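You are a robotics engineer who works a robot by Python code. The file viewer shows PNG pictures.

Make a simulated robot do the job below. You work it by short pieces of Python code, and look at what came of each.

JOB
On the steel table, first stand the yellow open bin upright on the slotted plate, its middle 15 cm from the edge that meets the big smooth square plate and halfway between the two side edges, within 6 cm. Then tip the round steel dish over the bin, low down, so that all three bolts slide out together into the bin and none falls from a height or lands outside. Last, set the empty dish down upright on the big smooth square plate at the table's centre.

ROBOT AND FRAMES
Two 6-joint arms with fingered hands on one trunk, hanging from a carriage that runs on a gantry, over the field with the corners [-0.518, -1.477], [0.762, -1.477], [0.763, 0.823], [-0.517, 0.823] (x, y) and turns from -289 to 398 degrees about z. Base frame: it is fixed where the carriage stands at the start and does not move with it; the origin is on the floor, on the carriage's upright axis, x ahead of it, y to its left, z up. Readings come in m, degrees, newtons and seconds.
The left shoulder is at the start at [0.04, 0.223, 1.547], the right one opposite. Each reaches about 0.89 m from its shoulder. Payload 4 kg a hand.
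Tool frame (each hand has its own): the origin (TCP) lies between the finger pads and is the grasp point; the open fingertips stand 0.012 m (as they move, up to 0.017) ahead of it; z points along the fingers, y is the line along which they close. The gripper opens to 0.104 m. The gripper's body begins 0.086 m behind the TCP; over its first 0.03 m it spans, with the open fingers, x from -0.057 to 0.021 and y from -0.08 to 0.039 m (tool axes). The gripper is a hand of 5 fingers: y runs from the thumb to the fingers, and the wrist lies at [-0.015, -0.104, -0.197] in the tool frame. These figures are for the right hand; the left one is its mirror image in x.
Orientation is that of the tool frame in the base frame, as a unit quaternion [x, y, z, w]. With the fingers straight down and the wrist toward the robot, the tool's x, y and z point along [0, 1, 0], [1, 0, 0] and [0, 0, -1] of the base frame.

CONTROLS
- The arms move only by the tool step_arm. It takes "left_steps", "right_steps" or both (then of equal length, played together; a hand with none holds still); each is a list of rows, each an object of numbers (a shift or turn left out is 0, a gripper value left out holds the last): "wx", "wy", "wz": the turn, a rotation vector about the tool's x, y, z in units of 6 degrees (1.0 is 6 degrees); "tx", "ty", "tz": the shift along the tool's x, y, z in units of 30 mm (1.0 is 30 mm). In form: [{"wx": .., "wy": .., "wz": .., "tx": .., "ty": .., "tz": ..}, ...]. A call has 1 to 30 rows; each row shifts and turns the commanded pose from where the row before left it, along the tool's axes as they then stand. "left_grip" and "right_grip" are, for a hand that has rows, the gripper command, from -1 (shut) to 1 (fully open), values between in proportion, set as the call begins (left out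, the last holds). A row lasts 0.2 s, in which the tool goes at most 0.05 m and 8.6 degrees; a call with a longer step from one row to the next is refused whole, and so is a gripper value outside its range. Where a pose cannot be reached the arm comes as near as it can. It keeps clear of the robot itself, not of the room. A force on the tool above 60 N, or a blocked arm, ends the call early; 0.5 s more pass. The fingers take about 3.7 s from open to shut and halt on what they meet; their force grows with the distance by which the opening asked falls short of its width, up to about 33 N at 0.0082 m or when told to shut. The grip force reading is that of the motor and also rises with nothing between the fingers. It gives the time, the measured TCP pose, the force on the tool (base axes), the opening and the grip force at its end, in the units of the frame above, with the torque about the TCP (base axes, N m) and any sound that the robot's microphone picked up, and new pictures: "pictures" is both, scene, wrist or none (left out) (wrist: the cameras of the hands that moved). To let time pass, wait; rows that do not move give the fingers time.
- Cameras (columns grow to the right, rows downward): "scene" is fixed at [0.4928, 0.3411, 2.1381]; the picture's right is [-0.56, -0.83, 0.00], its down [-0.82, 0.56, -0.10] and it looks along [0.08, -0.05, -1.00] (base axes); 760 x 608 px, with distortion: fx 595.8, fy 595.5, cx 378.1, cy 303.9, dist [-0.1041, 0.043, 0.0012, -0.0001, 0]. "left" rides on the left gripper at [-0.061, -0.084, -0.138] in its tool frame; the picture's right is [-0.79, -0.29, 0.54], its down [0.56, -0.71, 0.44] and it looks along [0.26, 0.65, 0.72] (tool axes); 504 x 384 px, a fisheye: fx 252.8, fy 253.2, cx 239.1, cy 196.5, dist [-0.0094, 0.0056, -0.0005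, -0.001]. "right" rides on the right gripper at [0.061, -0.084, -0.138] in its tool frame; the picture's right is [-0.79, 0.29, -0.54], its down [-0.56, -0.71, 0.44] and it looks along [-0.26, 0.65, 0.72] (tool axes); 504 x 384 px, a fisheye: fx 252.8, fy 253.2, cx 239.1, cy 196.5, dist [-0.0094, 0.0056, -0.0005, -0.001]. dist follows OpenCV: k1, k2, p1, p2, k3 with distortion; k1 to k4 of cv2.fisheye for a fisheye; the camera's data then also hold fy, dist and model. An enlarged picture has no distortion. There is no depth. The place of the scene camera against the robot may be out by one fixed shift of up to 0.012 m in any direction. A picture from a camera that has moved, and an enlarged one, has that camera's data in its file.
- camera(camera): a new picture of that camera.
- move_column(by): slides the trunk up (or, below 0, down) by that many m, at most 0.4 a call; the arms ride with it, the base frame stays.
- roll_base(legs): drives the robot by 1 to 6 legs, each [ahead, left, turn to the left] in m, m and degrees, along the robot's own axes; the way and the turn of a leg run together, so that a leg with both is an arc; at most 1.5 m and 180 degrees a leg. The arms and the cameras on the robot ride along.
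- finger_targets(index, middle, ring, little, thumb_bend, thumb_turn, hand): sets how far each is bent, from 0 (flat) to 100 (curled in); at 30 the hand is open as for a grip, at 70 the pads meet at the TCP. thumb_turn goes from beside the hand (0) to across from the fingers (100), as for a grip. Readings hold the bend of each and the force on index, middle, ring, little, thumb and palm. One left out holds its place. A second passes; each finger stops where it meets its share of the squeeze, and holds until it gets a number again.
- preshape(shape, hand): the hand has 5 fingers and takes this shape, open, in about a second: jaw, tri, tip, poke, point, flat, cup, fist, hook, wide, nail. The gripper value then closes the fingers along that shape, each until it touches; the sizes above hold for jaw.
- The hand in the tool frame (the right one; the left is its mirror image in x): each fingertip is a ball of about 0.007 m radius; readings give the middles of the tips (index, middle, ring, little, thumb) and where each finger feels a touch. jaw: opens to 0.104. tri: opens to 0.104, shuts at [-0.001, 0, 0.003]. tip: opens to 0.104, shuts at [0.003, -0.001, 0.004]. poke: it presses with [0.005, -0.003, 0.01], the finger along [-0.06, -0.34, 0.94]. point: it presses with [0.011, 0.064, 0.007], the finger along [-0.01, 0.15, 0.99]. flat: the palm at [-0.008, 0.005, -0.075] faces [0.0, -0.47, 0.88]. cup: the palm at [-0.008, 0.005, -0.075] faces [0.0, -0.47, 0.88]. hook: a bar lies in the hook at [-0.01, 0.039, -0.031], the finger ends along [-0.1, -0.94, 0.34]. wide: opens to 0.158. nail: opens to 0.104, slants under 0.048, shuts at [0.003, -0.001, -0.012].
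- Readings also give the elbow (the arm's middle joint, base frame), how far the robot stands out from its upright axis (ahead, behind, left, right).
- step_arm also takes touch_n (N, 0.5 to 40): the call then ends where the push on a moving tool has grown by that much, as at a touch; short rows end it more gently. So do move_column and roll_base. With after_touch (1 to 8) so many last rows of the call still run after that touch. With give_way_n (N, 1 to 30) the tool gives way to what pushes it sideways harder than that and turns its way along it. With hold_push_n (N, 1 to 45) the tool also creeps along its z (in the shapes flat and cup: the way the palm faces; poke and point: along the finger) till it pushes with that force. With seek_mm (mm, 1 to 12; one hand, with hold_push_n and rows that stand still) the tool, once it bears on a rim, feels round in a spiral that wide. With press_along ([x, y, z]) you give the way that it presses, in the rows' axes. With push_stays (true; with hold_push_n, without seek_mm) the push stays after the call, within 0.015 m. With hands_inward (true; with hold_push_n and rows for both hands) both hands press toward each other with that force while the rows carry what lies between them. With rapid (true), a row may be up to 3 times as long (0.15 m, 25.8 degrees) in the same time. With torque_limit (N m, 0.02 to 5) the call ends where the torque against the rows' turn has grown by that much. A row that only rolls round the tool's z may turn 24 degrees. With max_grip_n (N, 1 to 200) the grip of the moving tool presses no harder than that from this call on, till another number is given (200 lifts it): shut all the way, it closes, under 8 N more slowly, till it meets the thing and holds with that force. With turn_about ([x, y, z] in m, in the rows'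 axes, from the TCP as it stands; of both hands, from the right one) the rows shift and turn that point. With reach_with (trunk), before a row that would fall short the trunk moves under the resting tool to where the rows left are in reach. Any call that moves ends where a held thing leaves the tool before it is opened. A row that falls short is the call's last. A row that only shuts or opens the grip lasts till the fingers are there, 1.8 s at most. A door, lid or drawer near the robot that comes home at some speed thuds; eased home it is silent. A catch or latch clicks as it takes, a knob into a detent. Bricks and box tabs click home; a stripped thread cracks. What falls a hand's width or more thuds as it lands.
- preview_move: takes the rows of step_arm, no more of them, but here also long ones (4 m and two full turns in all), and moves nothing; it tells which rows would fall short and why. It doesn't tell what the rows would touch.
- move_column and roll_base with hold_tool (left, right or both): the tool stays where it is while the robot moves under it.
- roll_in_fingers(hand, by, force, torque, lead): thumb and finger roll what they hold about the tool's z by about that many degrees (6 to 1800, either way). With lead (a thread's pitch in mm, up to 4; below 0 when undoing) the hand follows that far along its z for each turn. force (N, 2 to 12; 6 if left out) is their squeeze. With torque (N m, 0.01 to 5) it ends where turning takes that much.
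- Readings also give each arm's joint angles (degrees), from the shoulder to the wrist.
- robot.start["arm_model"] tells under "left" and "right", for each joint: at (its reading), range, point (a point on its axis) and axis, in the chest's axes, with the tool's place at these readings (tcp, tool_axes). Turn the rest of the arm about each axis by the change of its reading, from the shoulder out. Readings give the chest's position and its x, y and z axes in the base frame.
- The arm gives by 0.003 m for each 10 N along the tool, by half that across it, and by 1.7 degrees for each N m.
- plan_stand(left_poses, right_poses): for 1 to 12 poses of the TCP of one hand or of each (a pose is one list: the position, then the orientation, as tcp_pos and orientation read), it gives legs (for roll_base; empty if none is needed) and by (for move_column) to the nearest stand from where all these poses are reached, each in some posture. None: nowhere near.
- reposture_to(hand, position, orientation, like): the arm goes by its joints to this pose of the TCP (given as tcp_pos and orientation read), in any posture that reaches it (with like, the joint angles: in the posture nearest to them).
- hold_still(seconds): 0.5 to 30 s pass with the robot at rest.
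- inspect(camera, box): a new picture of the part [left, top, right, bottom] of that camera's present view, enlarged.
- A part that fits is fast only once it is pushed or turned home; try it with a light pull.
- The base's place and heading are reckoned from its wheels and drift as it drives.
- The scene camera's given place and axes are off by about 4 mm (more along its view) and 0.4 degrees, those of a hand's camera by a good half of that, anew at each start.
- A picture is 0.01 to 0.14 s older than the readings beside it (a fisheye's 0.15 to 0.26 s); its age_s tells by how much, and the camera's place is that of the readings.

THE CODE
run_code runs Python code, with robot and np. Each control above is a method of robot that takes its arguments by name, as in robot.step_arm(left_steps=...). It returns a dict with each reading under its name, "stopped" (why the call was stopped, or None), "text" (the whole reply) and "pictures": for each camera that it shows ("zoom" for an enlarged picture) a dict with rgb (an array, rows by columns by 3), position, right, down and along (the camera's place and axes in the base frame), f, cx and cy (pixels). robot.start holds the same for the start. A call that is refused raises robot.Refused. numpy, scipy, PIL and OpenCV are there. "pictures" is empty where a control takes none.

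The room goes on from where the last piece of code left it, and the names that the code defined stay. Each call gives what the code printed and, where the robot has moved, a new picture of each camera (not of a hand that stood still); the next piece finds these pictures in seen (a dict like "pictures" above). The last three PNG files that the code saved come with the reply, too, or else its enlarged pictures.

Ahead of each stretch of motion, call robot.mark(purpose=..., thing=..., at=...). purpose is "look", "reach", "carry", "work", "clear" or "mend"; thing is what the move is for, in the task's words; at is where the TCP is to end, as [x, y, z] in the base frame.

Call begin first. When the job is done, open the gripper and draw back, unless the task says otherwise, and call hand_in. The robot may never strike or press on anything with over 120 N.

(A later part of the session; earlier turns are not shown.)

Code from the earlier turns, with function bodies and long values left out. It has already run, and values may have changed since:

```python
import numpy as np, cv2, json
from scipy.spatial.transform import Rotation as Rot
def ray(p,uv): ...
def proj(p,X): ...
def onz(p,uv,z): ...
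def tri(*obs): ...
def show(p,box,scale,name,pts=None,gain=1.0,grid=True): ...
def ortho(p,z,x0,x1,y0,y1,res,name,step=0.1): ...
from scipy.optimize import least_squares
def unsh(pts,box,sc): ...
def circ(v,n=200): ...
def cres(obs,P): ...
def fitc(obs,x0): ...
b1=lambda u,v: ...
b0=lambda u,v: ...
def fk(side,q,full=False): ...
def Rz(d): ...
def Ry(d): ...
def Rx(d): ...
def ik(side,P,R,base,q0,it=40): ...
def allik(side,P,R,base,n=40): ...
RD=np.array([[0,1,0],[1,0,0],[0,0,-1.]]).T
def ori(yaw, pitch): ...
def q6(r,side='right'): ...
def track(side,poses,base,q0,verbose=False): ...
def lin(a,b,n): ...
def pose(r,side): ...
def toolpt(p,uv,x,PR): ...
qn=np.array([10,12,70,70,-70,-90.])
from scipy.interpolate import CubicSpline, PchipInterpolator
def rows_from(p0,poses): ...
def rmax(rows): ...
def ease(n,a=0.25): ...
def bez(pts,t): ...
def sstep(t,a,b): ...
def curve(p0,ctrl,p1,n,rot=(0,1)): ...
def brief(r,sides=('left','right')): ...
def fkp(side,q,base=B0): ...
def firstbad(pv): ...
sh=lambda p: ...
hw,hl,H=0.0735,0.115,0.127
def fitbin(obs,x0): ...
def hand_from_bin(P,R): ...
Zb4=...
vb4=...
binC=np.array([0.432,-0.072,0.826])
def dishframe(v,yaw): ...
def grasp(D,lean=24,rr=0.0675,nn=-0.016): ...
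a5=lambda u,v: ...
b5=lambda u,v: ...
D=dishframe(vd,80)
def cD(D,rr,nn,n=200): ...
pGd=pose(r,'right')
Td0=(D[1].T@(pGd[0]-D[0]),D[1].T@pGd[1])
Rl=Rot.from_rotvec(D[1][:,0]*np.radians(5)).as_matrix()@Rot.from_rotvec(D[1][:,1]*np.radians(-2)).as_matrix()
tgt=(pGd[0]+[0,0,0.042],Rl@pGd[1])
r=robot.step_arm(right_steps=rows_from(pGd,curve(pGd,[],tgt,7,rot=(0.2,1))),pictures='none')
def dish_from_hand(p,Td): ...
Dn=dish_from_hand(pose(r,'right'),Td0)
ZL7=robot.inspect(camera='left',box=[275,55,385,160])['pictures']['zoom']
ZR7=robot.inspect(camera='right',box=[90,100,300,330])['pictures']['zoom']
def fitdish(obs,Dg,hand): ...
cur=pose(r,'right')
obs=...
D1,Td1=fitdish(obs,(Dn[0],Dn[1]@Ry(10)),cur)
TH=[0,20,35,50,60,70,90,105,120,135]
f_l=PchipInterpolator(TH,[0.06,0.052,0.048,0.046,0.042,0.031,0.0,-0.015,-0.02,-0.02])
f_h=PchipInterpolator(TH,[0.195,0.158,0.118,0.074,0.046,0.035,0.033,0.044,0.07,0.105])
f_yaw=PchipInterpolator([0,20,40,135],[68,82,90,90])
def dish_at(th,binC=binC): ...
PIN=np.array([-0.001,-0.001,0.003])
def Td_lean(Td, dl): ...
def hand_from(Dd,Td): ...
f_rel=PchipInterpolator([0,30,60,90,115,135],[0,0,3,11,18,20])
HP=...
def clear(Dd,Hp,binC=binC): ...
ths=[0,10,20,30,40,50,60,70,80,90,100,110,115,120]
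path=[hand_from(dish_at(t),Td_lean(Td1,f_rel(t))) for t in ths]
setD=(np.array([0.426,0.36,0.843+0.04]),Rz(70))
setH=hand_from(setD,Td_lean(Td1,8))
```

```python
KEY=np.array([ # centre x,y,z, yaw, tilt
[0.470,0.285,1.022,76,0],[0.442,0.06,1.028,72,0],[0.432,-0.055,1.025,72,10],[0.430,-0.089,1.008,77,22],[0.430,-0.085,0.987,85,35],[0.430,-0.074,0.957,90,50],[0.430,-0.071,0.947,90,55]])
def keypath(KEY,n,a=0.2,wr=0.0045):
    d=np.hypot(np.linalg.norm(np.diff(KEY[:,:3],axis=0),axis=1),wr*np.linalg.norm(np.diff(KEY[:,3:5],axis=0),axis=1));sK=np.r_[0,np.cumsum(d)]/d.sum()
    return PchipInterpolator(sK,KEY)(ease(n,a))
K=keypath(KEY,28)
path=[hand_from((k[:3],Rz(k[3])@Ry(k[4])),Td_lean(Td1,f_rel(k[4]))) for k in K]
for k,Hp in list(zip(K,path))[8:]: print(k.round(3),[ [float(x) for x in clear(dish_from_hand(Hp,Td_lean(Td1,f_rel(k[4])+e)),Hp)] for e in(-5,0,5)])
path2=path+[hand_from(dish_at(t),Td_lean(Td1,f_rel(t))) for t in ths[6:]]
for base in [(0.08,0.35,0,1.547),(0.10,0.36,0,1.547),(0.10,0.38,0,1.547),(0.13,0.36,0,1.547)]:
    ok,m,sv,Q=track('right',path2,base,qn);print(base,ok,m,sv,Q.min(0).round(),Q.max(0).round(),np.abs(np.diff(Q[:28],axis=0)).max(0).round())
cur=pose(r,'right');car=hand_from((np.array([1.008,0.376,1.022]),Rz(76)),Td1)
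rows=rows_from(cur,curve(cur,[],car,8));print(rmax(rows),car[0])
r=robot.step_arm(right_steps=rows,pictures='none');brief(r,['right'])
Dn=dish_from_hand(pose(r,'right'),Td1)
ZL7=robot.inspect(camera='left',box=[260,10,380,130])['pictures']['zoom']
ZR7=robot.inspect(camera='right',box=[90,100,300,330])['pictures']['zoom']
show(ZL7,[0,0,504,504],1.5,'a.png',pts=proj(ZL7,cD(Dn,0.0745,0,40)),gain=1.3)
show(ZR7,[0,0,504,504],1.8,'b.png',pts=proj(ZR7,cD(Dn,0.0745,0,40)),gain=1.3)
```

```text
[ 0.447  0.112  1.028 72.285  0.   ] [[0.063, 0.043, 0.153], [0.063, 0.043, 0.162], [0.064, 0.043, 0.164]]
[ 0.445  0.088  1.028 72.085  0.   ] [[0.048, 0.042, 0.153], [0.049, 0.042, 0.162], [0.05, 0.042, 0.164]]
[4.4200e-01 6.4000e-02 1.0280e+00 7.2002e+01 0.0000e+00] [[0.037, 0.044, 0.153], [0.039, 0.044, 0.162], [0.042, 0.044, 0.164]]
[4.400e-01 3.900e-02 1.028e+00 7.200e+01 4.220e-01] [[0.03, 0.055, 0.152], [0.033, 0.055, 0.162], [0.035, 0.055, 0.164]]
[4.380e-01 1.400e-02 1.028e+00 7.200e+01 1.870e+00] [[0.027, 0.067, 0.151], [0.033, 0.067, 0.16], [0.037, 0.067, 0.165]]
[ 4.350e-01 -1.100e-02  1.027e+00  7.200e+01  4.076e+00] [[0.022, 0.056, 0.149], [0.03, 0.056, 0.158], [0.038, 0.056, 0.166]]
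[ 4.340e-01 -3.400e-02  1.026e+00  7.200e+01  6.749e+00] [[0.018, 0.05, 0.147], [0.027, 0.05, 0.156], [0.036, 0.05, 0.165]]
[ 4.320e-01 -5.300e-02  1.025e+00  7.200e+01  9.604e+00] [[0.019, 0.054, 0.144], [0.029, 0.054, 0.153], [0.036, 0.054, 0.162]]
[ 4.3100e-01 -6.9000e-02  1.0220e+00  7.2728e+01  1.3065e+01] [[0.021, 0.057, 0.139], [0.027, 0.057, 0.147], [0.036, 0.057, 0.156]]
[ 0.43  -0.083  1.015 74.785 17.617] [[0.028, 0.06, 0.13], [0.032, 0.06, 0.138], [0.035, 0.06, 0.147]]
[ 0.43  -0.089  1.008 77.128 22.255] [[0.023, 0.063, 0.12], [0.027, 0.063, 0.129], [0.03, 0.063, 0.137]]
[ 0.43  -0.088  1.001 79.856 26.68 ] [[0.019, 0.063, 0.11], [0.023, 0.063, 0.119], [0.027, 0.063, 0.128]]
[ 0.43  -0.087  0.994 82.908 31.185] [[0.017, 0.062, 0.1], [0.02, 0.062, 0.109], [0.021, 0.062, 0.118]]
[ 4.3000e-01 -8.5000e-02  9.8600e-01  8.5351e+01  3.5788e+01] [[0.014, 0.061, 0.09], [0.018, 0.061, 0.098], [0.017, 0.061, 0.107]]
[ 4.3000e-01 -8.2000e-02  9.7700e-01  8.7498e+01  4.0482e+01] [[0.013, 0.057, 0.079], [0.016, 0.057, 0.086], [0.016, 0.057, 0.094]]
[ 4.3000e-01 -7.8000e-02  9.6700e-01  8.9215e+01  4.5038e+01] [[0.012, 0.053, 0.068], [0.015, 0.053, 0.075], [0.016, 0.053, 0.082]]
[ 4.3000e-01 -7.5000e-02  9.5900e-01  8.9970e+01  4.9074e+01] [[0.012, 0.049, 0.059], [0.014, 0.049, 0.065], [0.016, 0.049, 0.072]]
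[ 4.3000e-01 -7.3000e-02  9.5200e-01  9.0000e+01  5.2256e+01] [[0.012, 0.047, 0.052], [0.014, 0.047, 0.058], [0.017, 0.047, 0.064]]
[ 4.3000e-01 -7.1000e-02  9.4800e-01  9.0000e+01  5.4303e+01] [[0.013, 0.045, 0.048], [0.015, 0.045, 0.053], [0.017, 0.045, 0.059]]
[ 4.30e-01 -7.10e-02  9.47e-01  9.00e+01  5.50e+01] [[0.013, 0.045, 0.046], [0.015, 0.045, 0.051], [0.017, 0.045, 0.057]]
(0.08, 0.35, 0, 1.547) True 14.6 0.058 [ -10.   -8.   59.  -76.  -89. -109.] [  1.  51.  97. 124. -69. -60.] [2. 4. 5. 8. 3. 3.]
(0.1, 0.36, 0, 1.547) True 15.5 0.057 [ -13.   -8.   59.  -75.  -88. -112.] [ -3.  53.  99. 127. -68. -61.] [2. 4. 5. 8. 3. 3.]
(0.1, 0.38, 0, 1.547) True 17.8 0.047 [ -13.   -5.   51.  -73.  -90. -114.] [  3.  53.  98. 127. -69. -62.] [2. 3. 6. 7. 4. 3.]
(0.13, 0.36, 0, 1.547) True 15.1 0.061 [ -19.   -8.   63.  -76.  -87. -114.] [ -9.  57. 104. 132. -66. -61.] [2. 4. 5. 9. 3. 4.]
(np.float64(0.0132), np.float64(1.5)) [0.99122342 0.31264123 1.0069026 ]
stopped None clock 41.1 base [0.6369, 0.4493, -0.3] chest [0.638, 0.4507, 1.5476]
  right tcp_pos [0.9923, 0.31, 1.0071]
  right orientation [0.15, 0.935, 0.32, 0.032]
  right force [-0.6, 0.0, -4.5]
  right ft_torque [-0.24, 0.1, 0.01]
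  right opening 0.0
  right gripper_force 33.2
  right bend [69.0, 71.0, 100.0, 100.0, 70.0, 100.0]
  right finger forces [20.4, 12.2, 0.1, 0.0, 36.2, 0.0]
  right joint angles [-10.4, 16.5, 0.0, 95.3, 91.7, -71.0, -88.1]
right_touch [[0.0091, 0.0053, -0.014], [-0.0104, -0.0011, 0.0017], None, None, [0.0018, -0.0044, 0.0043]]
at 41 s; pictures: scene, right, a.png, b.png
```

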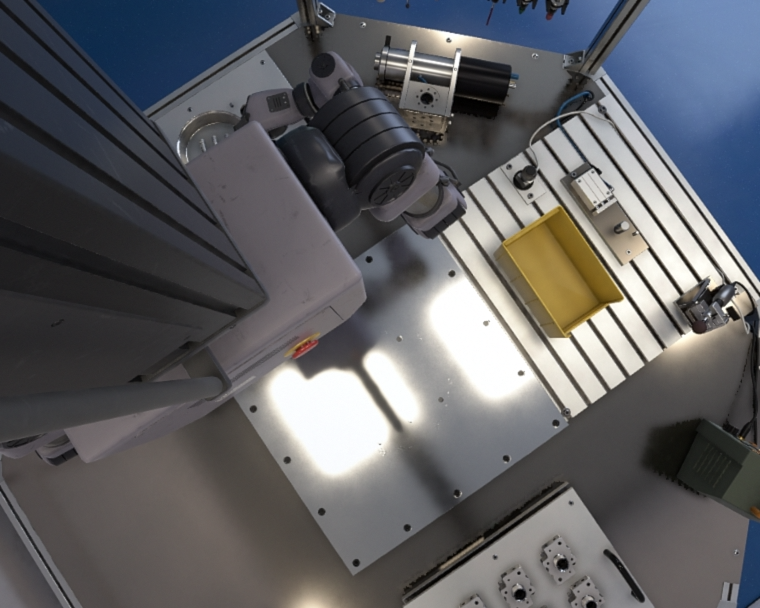

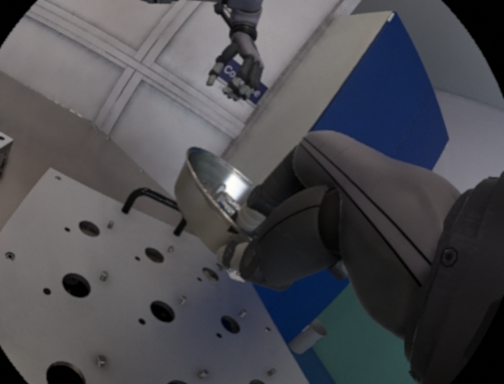

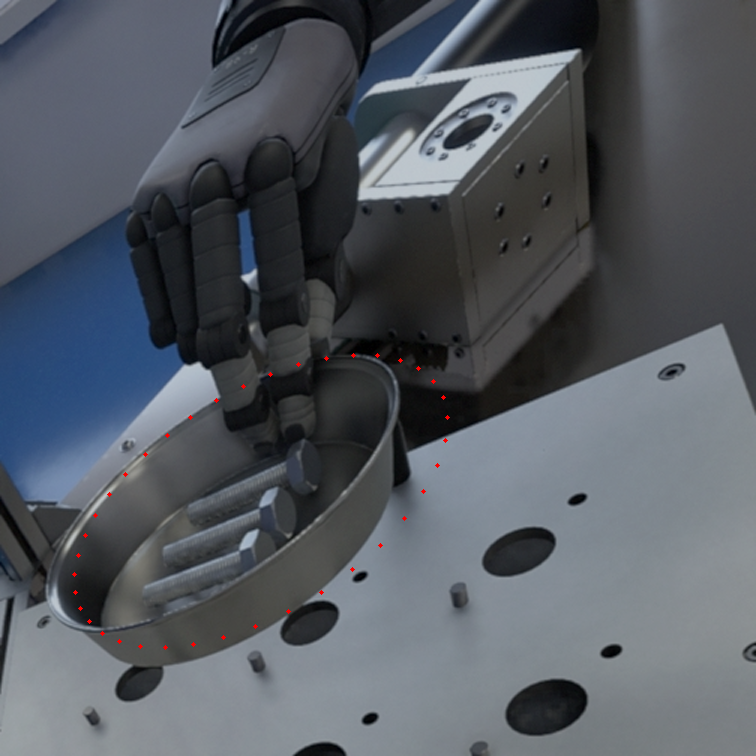

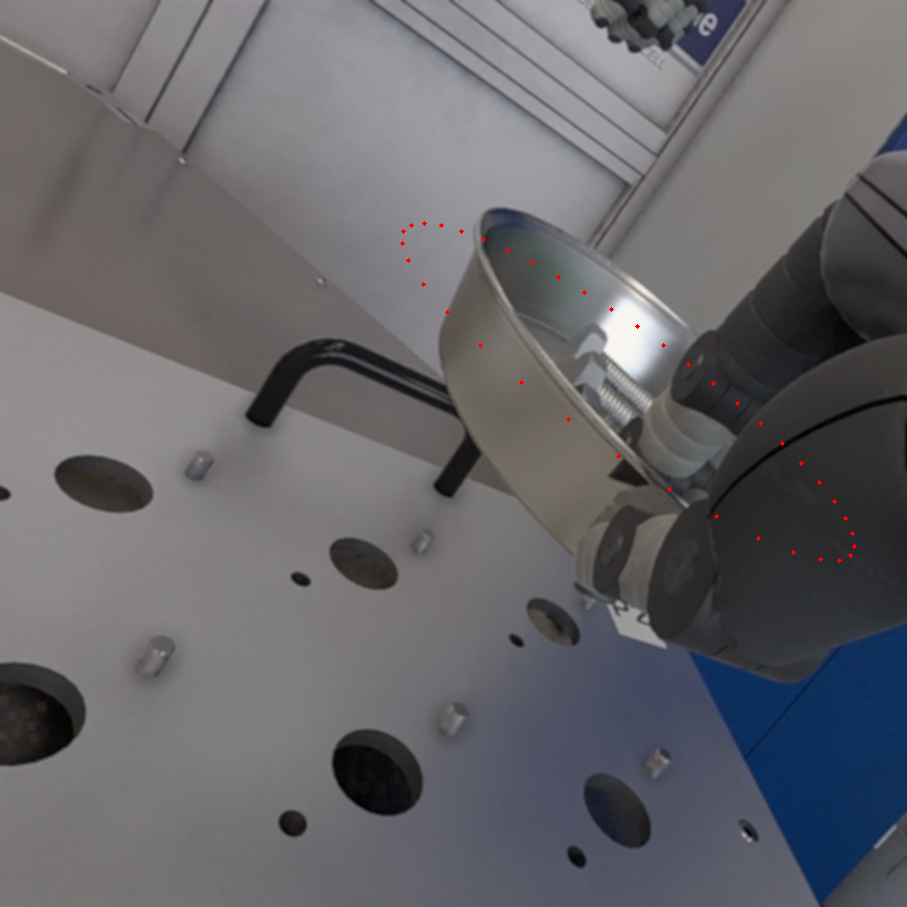

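```python
print(r['right_fingertips'])
cur=pose(r,'right')
obs=[(ZL7,unsh([(350,355),(385,364),(399,395),(380,455),(325,517),(250,570),(170,612),(100,629),(58,617),(48,585),(75,525),(130,460),(190,415)],[0,0],1.5)),
     (ZR7,unsh([(497,208),(479,220),(479,255),(503,310),(550,375),(605,435),(680,498),(540,217),(600,252),(655,297),(692,332)],[0,0],1.8))]
D2,Td2=fitdish(obs,(Dn[0]+[0.015,0,0],Dn[1]),cur)
print(Rot.from_matrix(D2[1]).as_euler('ZYX',degrees=True))
def report_touch(r,Td):
    for n,t,c in zip(['index','middle','ring','little','thumb'],r['right_touch'],r['right_fingertips']):
        if t is not None:
            l=Td[0]+Td[1]@np.array(t);m=Td[0]+Td[1]@np.array(c);print(n,'touch r,v,n',np.round([np.hypot(*l[:2]),l[1],l[2]],4),'tip',np.round([np.hypot(*m[:2]),m[1],m[2]],4))
report_touch(r,Td2)
ZR8=robot.inspect(camera='right',box=[90,100,300,330])['pictures']['zoom']
show(ZR8,[0,0,504,504],1.8,'b.png',pts=proj(ZR8,cD(D2,0.0745,0,40)),gain=1.3)
Z=robot.inspect(camera='right',box=[195,190,295,295])['pictures']['zoom'];show(Z,[0,0,504,504],1.6,'c.png',gain=1.6)
```

```text
[[0.006, 0.0044, 0.0048], [-0.0095, 0.0045, 0.0024], [-0.0276, -0.0043, -0.0665], [-0.0426, -0.0066, -0.0715], [0.0016, -0.0078, 0.003]]
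rms 0.0007 centre [1.0219 0.3676 1.0275] pinch [-0.0654 -0.     -0.0181] u [0.417 0.905 0.085] n [ 0.065 -0.123  0.99 ]
hand in dish yaw,pitch,roll [  9.3 -31.8  -4.3]
[65.23702419 -4.86784127  6.35205018]
index touch r,v,n [ 0.0711  0.0107 -0.001 ] tip [ 0.0612  0.0077 -0.0172]
middle touch r,v,n [ 0.0657 -0.0093 -0.0164] tip [ 0.0605 -0.0077 -0.0141]
thumb touch r,v,n [ 0.0679  0.0023 -0.0211] tip [ 0.0714  0.0016 -0.0218]
at 41 s; pictures: b.png, c.png
```

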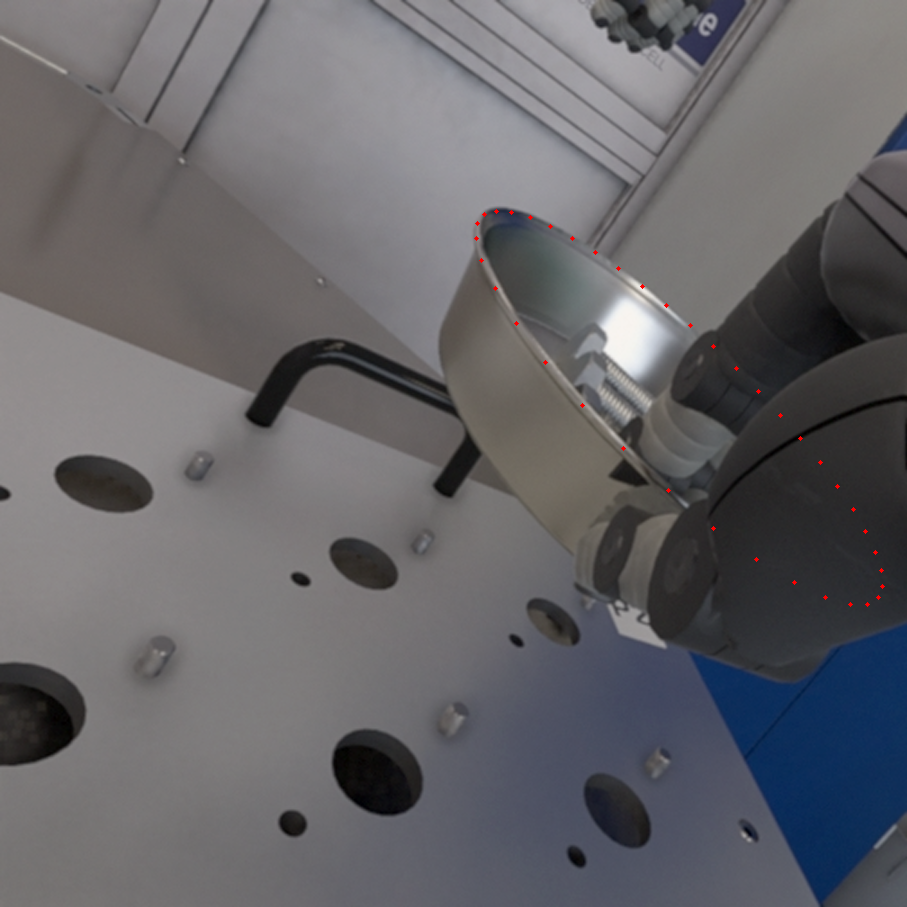

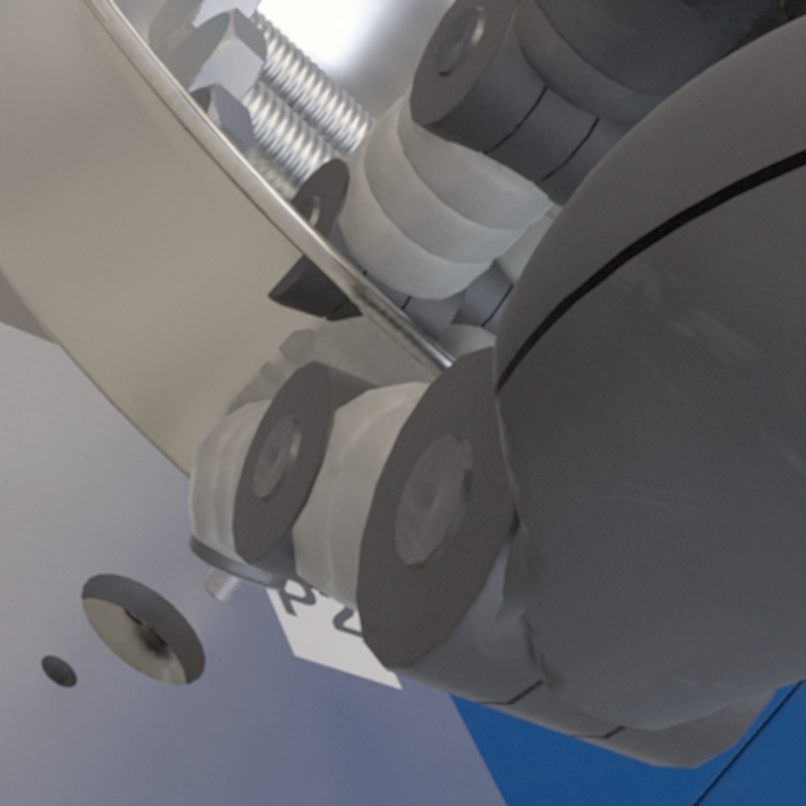

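```python
f_rel2=PchipInterpolator([0,30,60,90,115,135],[0,-2,0,7,13,15])
path2=[hand_from((k[:3],Rz(k[3]-6*(1-min(1,k[4]/50)))@Ry(k[4])),Td_lean(Td2,f_rel2(k[4]))) for k in K]+[hand_from(dish_at(t),Td_lean(Td2,f_rel2(t))) for t in ths[6:]]
for base in [(0.10,0.36,0,1.547),(0.10,0.34,0,1.547),(0.13,0.36,0,1.547)]:
    ok,m,sv,Q=track('right',path2,base,qn);print(base,ok,m,sv,Q.min(0).round(),Q.max(0).round())
r=robot.roll_base(legs=[[-0.535,-0.095,0]]);brief(r,['right']);print(r['right_fingertips'])
Dn=dish_from_hand(pose(r,'right'),Td2)
ZL7=robot.inspect(camera='left',box=[260,10,380,130])['pictures']['zoom']
ZR7=robot.inspect(camera='right',box=[90,100,300,330])['pictures']['zoom']
ZS7=robot.inspect(camera='scene',box=[340,190,640,400])['pictures']['zoom']
BW=np.array([binC+[a,b,0.127] for a in(-0.115,0.115) for b in(-0.0735,0.0735)])
show(ZL7,[0,0,504,504],1.5,'a.png',pts=proj(ZL7,cD(Dn,0.0745,0,40)),gain=1.3)
show(ZR7,[0,0,504,504],1.8,'b.png',pts=proj(ZR7,cD(Dn,0.0745,0,40)),gain=1.3)
show(ZS7,[0,0,760,607],1.4,'c.png',pts=proj(ZS7,np.vstack([cD(Dn,0.0745,0,40),BW])),gain=1.1)
```

```text
(0.1, 0.36, 0, 1.547) True 15.6 0.061 [ -16.   -7.   61.  -72.  -96. -114.] [  1.  54. 101. 124. -67. -69.]
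(0.1, 0.34, 0, 1.547) True 13.4 0.068 [ -16.  -10.   60.  -74.  -97. -112.] [  1.  54. 102. 123. -66. -68.]
(0.13, 0.36, 0, 1.547) True 15.2 0.064 [ -21.   -8.   66.  -72.  -95. -117.] [ -4.  57. 105. 128. -64. -69.]
stopped None clock 44.4 base [0.0979, 0.3615, -0.5] chest [0.0991, 0.3603, 1.5474]
  right tcp_pos [0.4501, 0.2198, 1.0064]
  right orientation [0.153, 0.934, 0.321, 0.033]
  right force [-0.5, -0.5, -3.4]
  right ft_torque [-0.25, 0.08, 0.02]
  right opening 0.0
  right gripper_force 33.1
  right bend [69.0, 71.0, 100.0, 100.0, 69.0, 100.0]
  right finger forces [21.5, 13.7, 0.1, 0.0, 36.2, 0.0]
  right joint angles [-10.3, 16.5, 0.0, 95.2, 91.8, -71.1, -88.3]
right_touch [[0.0091, 0.0049, -0.0139], [-0.0109, 0.0007, 0.0024], None, None, [-0.0004, -0.0026, 0.0031]]
[[0.006, 0.0044, 0.0048], [-0.0101, 0.0049, 0.0037], [-0.0276, -0.0043, -0.0665], [-0.0426, -0.0066, -0.0715], [-0.0005, -0.0064, 0.0017]]
at 44 s; pictures: scene, right, left, a.png, b.png, c.png
```

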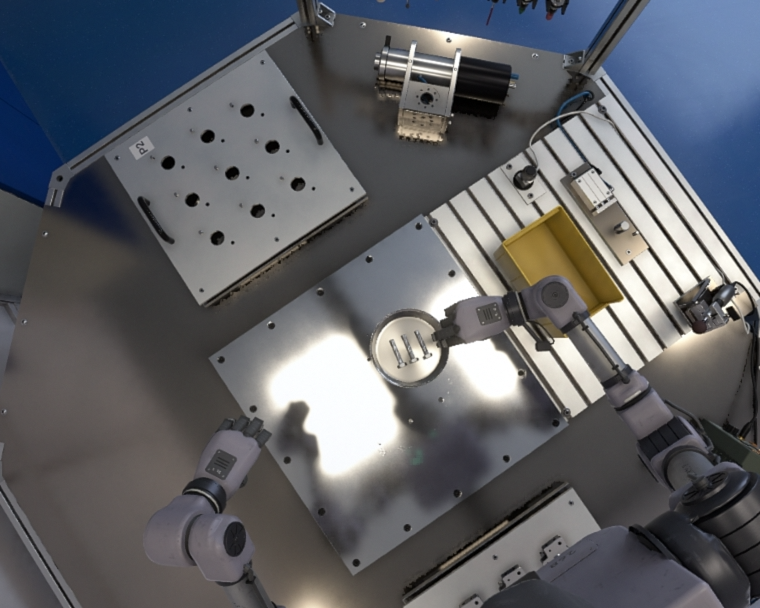

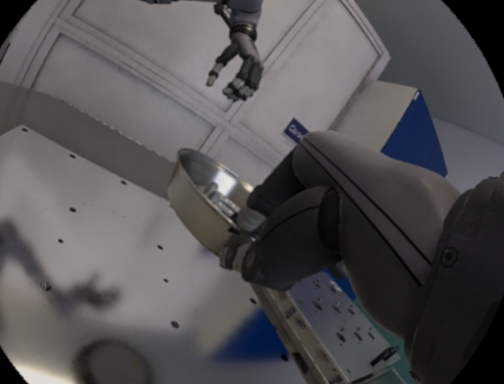

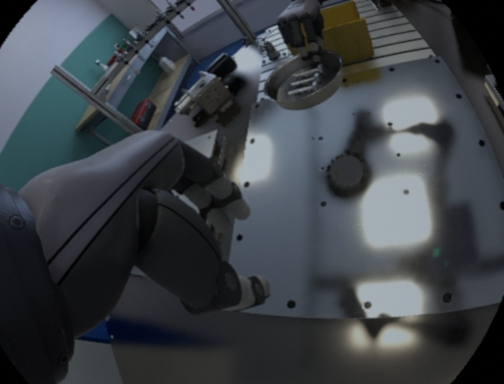

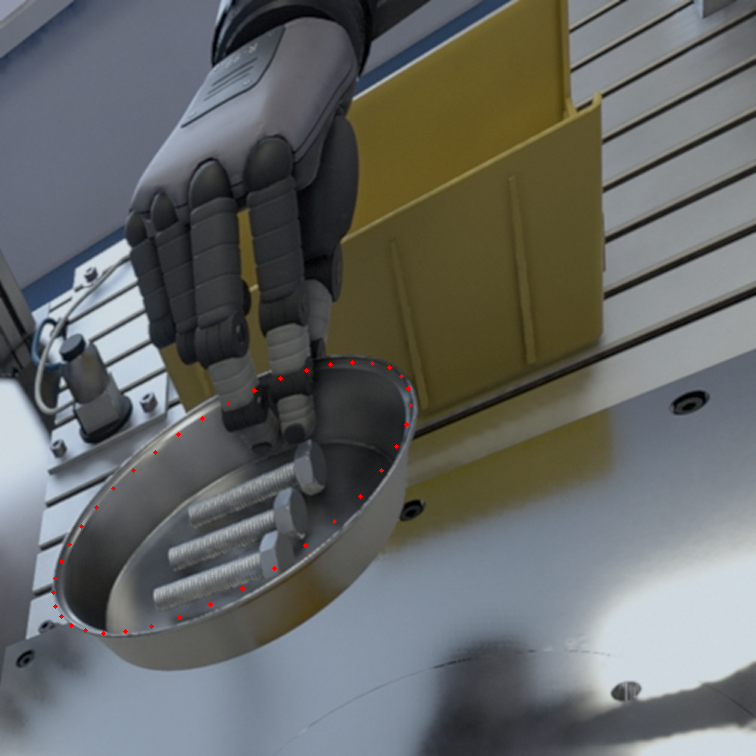

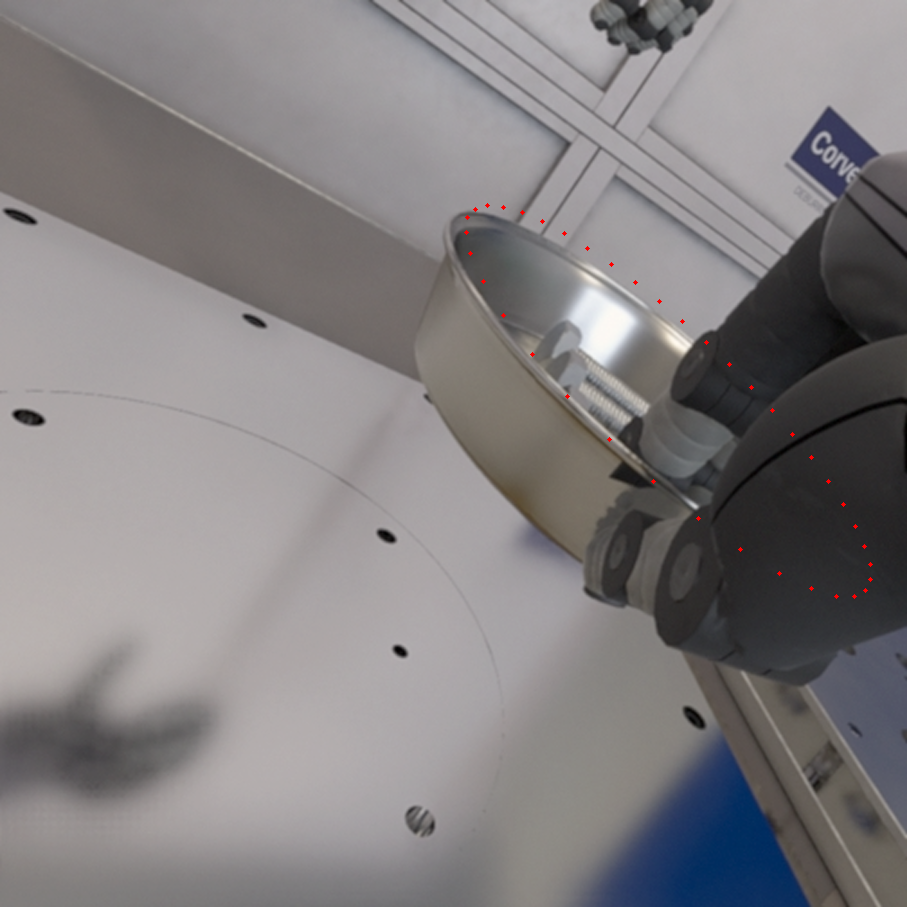

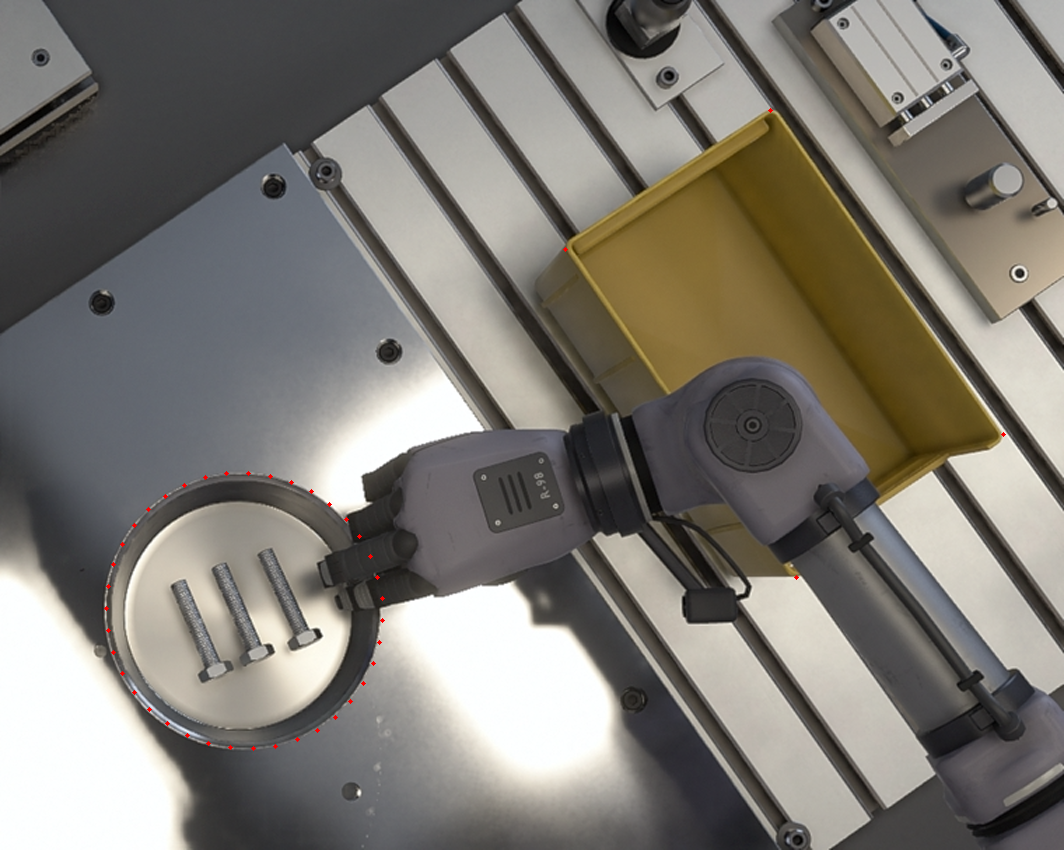

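```python
cur=pose(r,'right')
obs=[(ZL7,unsh([(350,355),(395,367),(417,405),(400,462),(345,525),(270,578),(190,617),(115,635),(70,623),(55,588),(80,525),(135,460),(190,414)],[0,0],1.5)),
     (ZR7,unsh([(467,212),(447,228),(452,268),(482,320),(540,385),(600,440),(685,505),(515,223),(580,258),(640,300),(688,340)],[0,0],1.8))]
D3,Td3=fitdish(obs,Dn,cur);e3=Rot.from_matrix(D3[1]).as_euler('ZYX',degrees=True);print(e3)
report_touch(r,Td3)
print('bin corner by left cam',onz(ZL7,(599/1.5,98/1.5),0.953),tri((ZL7,(599/1.5,98/1.5)),(Zb4,(342,597))),tri((ZL7,(690/1.5,403/1.5)),(ZS7,(634/1.4,699/1.4))))
KEY=np.array([np.r_[D3[0],e3],[0.442,0.06,1.030,70,0,0],[0.432,-0.055,1.027,70,10,0],[0.430,-0.089,1.010,75,22,0],[0.429,-0.085,0.989,84,35,0],[0.428,-0.074,0.960,90,50,0]])
K=keypath(KEY,26)
path=[hand_from((k[:3],Rz(k[3])@Ry(k[4])@Rx(k[5])),Td3) for k in K]
for k,Hp in list(zip(K,path))[9::2]: print(k.round(3).tolist(),[ [float(x) for x in clear(dish_from_hand(Hp,Td_lean(Td3,e)),Hp)] for e in(-5,0,5)])
rows=rows_from(cur,path);print(rmax(rows));print(robot.preview_move(right_steps=rows)['text'])
```

```text
rms 0.0012 centre [0.478  0.2758 1.026 ] pinch [-0.0628  0.     -0.0185] u [0.417 0.906 0.068] n [ 0.031 -0.089  0.996]
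hand in dish yaw,pitch,roll [  7.4 -33.3  -1.4]
[65.29513151 -3.87752163  3.76298139]
index touch r,v,n [ 0.0691  0.0099 -0.0013] tip [ 0.0587  0.0076 -0.0172]
middle touch r,v,n [ 0.0613 -0.0097 -0.0168] tip [ 0.0571 -0.0084 -0.0156]
thumb touch r,v,n [ 0.0641  0.0004 -0.0195] tip [ 0.0681 -0.0001 -0.0204]
bin corner by left cam [ 0.3125554  -0.01002191  0.953     ] (array([0.3161, 0.0028, 0.959 ]), [0.002, 0.002]) (array([0.2942, 0.0985, 0.8459]), [0.0021, 0.0021])
[0.443, 0.073, 1.03, 69.977, -0.398, 0.018] [[0.043, 0.045, 0.155], [0.045, 0.045, 0.164], [0.046, 0.045, 0.166]]
[0.438, 0.022, 1.03, 70.0, 1.879, 0.0] [[0.03, 0.072, 0.153], [0.035, 0.072, 0.162], [0.038, 0.072, 0.167]]
[0.434, -0.028, 1.028, 70.0, 6.232, 0.0] [[0.021, 0.058, 0.149], [0.029, 0.058, 0.158], [0.038, 0.058, 0.167]]
[0.431, -0.066, 1.025, 70.42, 12.214, 0.0] [[0.021, 0.059, 0.143], [0.029, 0.059, 0.151], [0.039, 0.059, 0.16]]
[0.43, -0.089, 1.011, 74.766, 21.549, 0.0] [[0.025, 0.066, 0.124], [0.029, 0.066, 0.132], [0.032, 0.066, 0.14]]
[0.429, -0.087, 0.997, 80.997, 30.402, 0.0] [[0.018, 0.065, 0.104], [0.021, 0.065, 0.113], [0.023, 0.065, 0.122]]
[0.429, -0.083, 0.981, 86.198, 39.542, 0.0] [[0.014, 0.058, 0.083], [0.017, 0.058, 0.091], [0.017, 0.058, 0.099]]
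[0.428, -0.077, 0.966, 89.14, 47.085, 0.0] [[0.013, 0.05, 0.066], [0.016, 0.05, 0.073], [0.017, 0.05, 0.08]]
[0.428, -0.074, 0.96, 90.0, 50.0, 0.0] [[0.014, 0.047, 0.06], [0.016, 0.047, 0.066], [0.016, 0.047, 0.072]]
(np.float64(0.0266), np.float64(5.6))
every row is in reach
right fingertips at the last pose, as now bent (base frame): [[0.422, -0.126, 0.994], [0.437, -0.123, 0.995], [0.458, -0.11, 1.062], [0.475, -0.11, 1.066], [0.429, -0.135, 1.0]]
at 44 s; pictures: scene
```

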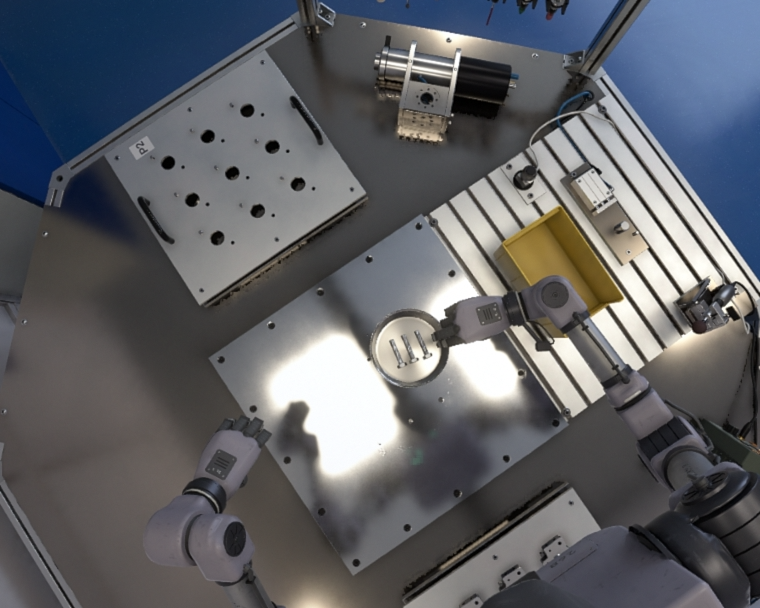

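```python
KEY[1:,2]+=0.002
K=keypath(KEY,26)
path=[hand_from((k[:3],Rz(k[3])@Ry(k[4])@Rx(k[5])),Td3) for k in K]
robot.mark(purpose='work',thing='round steel dish',at=path[-1][0].round(4).tolist())
r=robot.step_arm(right_steps=rows_from(cur,path),pictures='none');brief(r,['right']);print(r['right_fingertips'])
Dn=dish_from_hand(pose(r,'right'),Td3)
ZR7=robot.inspect(camera='right',box=[90,100,300,330])['pictures']['zoom']
ZS7=robot.inspect(camera='scene',box=[490,190,660,340])['pictures']['zoom']
ZL7=robot.inspect(camera='left',box=[275,0,375,80])['pictures']['zoom']
BE=np.array([binC+[a,b,0.127] for a in np.linspace(-0.115,0.115,12) for b in(-0.072,0.072)])
show(ZL7,[0,0,504,504],1.5,'a.png',pts=proj(ZL7,np.vstack([cD(Dn,0.0745,0,40),BE])),gain=1.3)
show(ZR7,[0,0,504,504],1.8,'b.png',pts=proj(ZR7,np.vstack([cD(Dn,0.0745,0,40),BE])),gain=1.3)
show(ZS7,[0,0,760,607],1.4,'c.png',pts=proj(ZS7,np.vstack([cD(Dn,0.0745,0,40),BW])),gain=1.1)
```

```text
stopped None clock 50.1 base [0.0975, 0.3614, -0.5] chest [0.0988, 0.3604, 1.5474]
  right tcp_pos [0.4288, -0.1287, 1.0012]
  right orientation [-0.05, 0.988, -0.145, -0.029]
  right force [1.1, 0.8, -3.8]
  right ft_torque [-0.18, -0.01, 0.01]
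  right opening 0.0
  right gripper_force 32.6
  right bend [69.0, 71.0, 100.0, 100.0, 70.0, 100.0]
  right finger forces [21.1, 13.4, 0.0, 0.0, 32.1, 0.0]
  right joint angles [-1.1, 39.1, 0.0, 87.7, 59.0, -93.6, -96.3]
right_touch [[0.007, -0.0002, 0.0027], [-0.0105, 0.0009, 0.0032], None, None, [0.0013, -0.0025, 0.003]]
[[0.0059, 0.0043, 0.0045], [-0.0102, 0.0048, 0.0042], [-0.0271, -0.0035, -0.0653], [-0.0426, -0.0066, -0.0715], [-0.0005, -0.0064, 0.0017]]
at 50 s; pictures: scene, right, a.png, b.png, c.png
```

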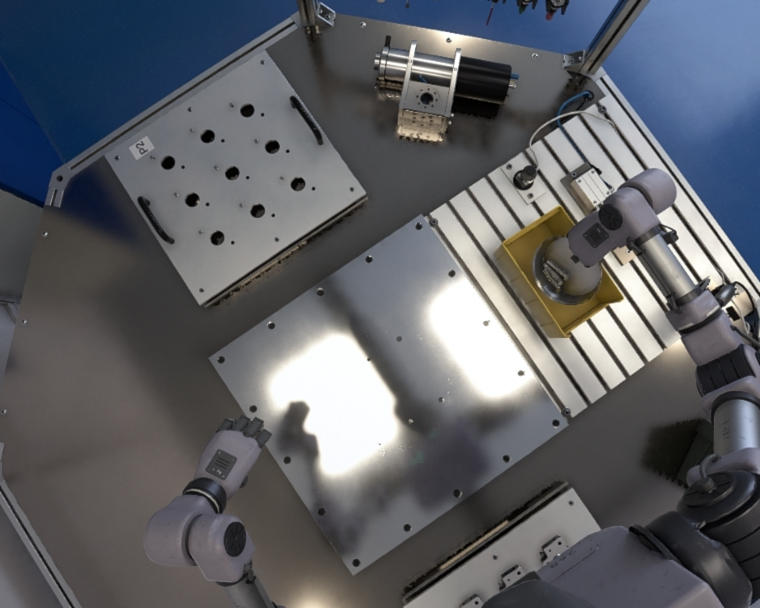

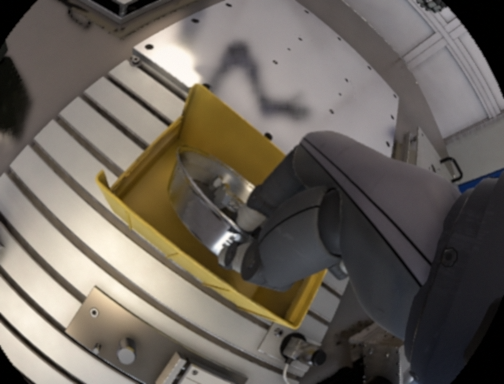

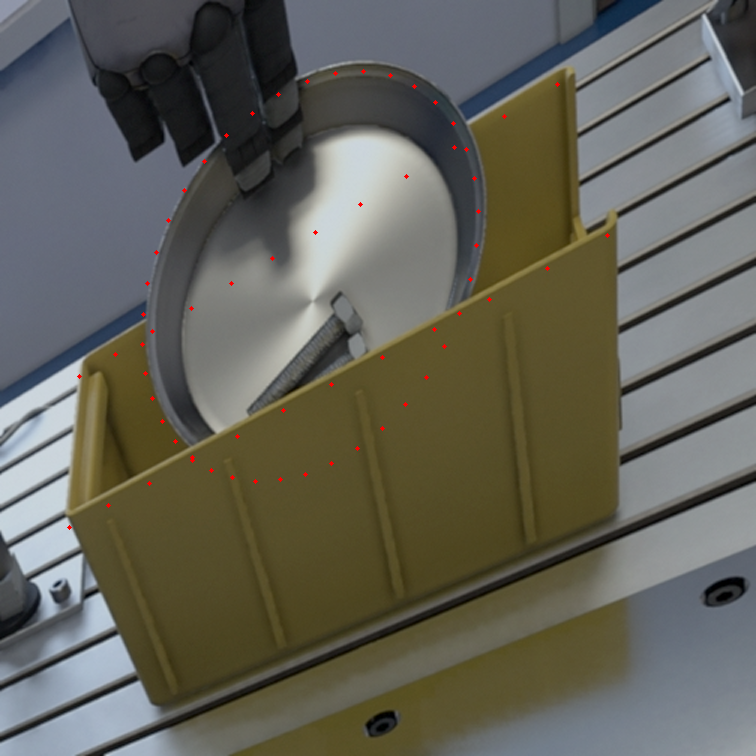

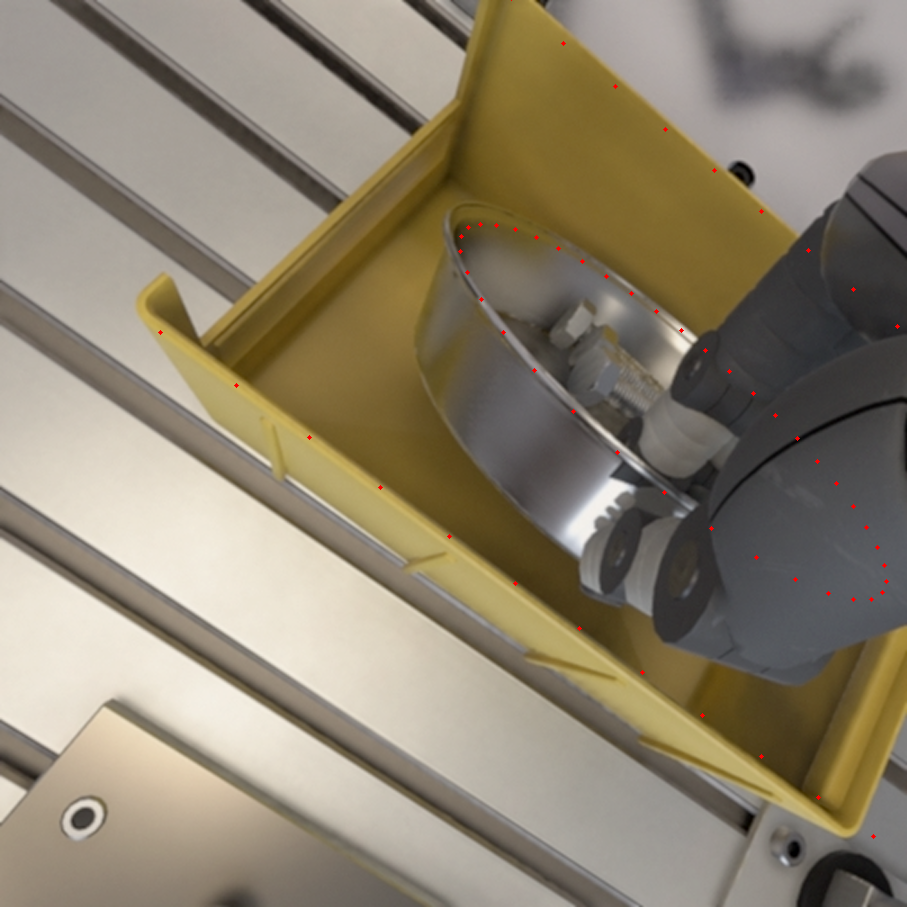

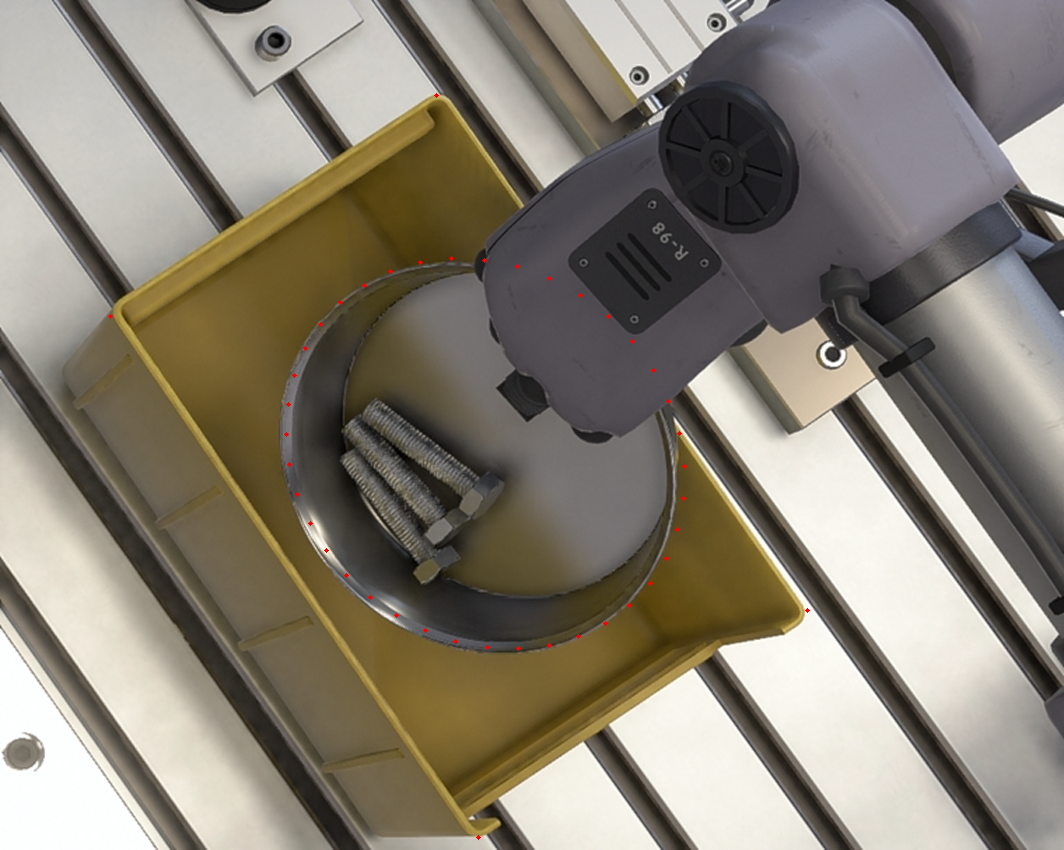

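```python
cur=pose(r,'right');R9=seen['right']
obs=[(ZS7,unsh([(440,262),(360,285),(300,350),(279,440),(310,530),(380,612),(480,652),(570,642),(645,580),(677,490)],[0,0],1.4)),
     (ZL7,unsh([(365,61),(430,82),(475,145),(486,220),(470,293),(200,160),(160,240),(146,330),(165,410)],[0,0],1.5)),
     (ZR7,unsh([(467,201),(446,218),(450,262),(482,320),(540,385),(600,441),(685,510),(515,216),(580,251),(640,295),(688,333)],[0,0],1.8))]
D4,Td4=fitdish(obs,Dn,cur);e4=Rot.from_matrix(D4[1]).as_euler('ZYX',degrees=True);print(e4)
ob=[(R9,'nr',(197,84)),(ZR7,'fr',(138/1.8,302/1.8)),(ZR7,'fl',(849/1.8,835/1.8)),(ZL7,'fr',(570/1.5,68/1.5)),(ZL7,'nr',(616/1.5,219/1.5)),(ZL7,'nl',(70/1.5,516/1.5)),(ZL7,'fl',(84/1.5,358/1.5))]
vb5,e=fitbin(ob,vb4);print(vb5.round(4),e,'top centre',vb5[:3]+Rot.from_euler('ZYX',vb5[3:],degrees=True).apply([0,0,H]))
print(tri(ob[1][::2],ob[3][::2]),tri(ob[2][::2],ob[6][::2]),tri(ob[0][::2],ob[4][::2]))
print('floor corner',tri((ZR7,(240/1.8,378/1.8)),(Zb4,(470,459))),'bottom corner',tri((ZL7,(618/1.5,513/1.5)),(ZS7,(362/1.4,834/1.4))))
```

```text
rms 0.0022 centre [ 0.4274 -0.0749  0.9644] pinch [-0.0623 -0.     -0.0193] u [-0.034  0.658 -0.752] n [-0.014  0.752  0.659]
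hand in dish yaw,pitch,roll [  4.8 -32.1  -0.5]
[92.94874384 48.7727387   1.4260012 ]
[ 4.27300e-01 -7.25000e-02  8.29300e-01 -9.10631e+01  1.17900e-01
  2.52000e-02] 0.002 top centre [ 0.42723258 -0.07277028  0.9562895 ]
(array([ 0.311 , -0.142 ,  0.9567]), [0.0008, 0.0008]) (array([ 0.5403, -0.148 ,  0.9564]), [0.0024, 0.0024]) (array([ 3.135e-01, -6.000e-04,  9.565e-01]), [0.0001, 0.0001])
floor corner (array([ 0.322 , -0.1277,  0.8624]), [0.0037, 0.0037]) bottom corner (array([0.3225, 0.0058, 0.8379]), [0.0041, 0.0041])
at 50 s; pictures: none, as the robot has not moved
```

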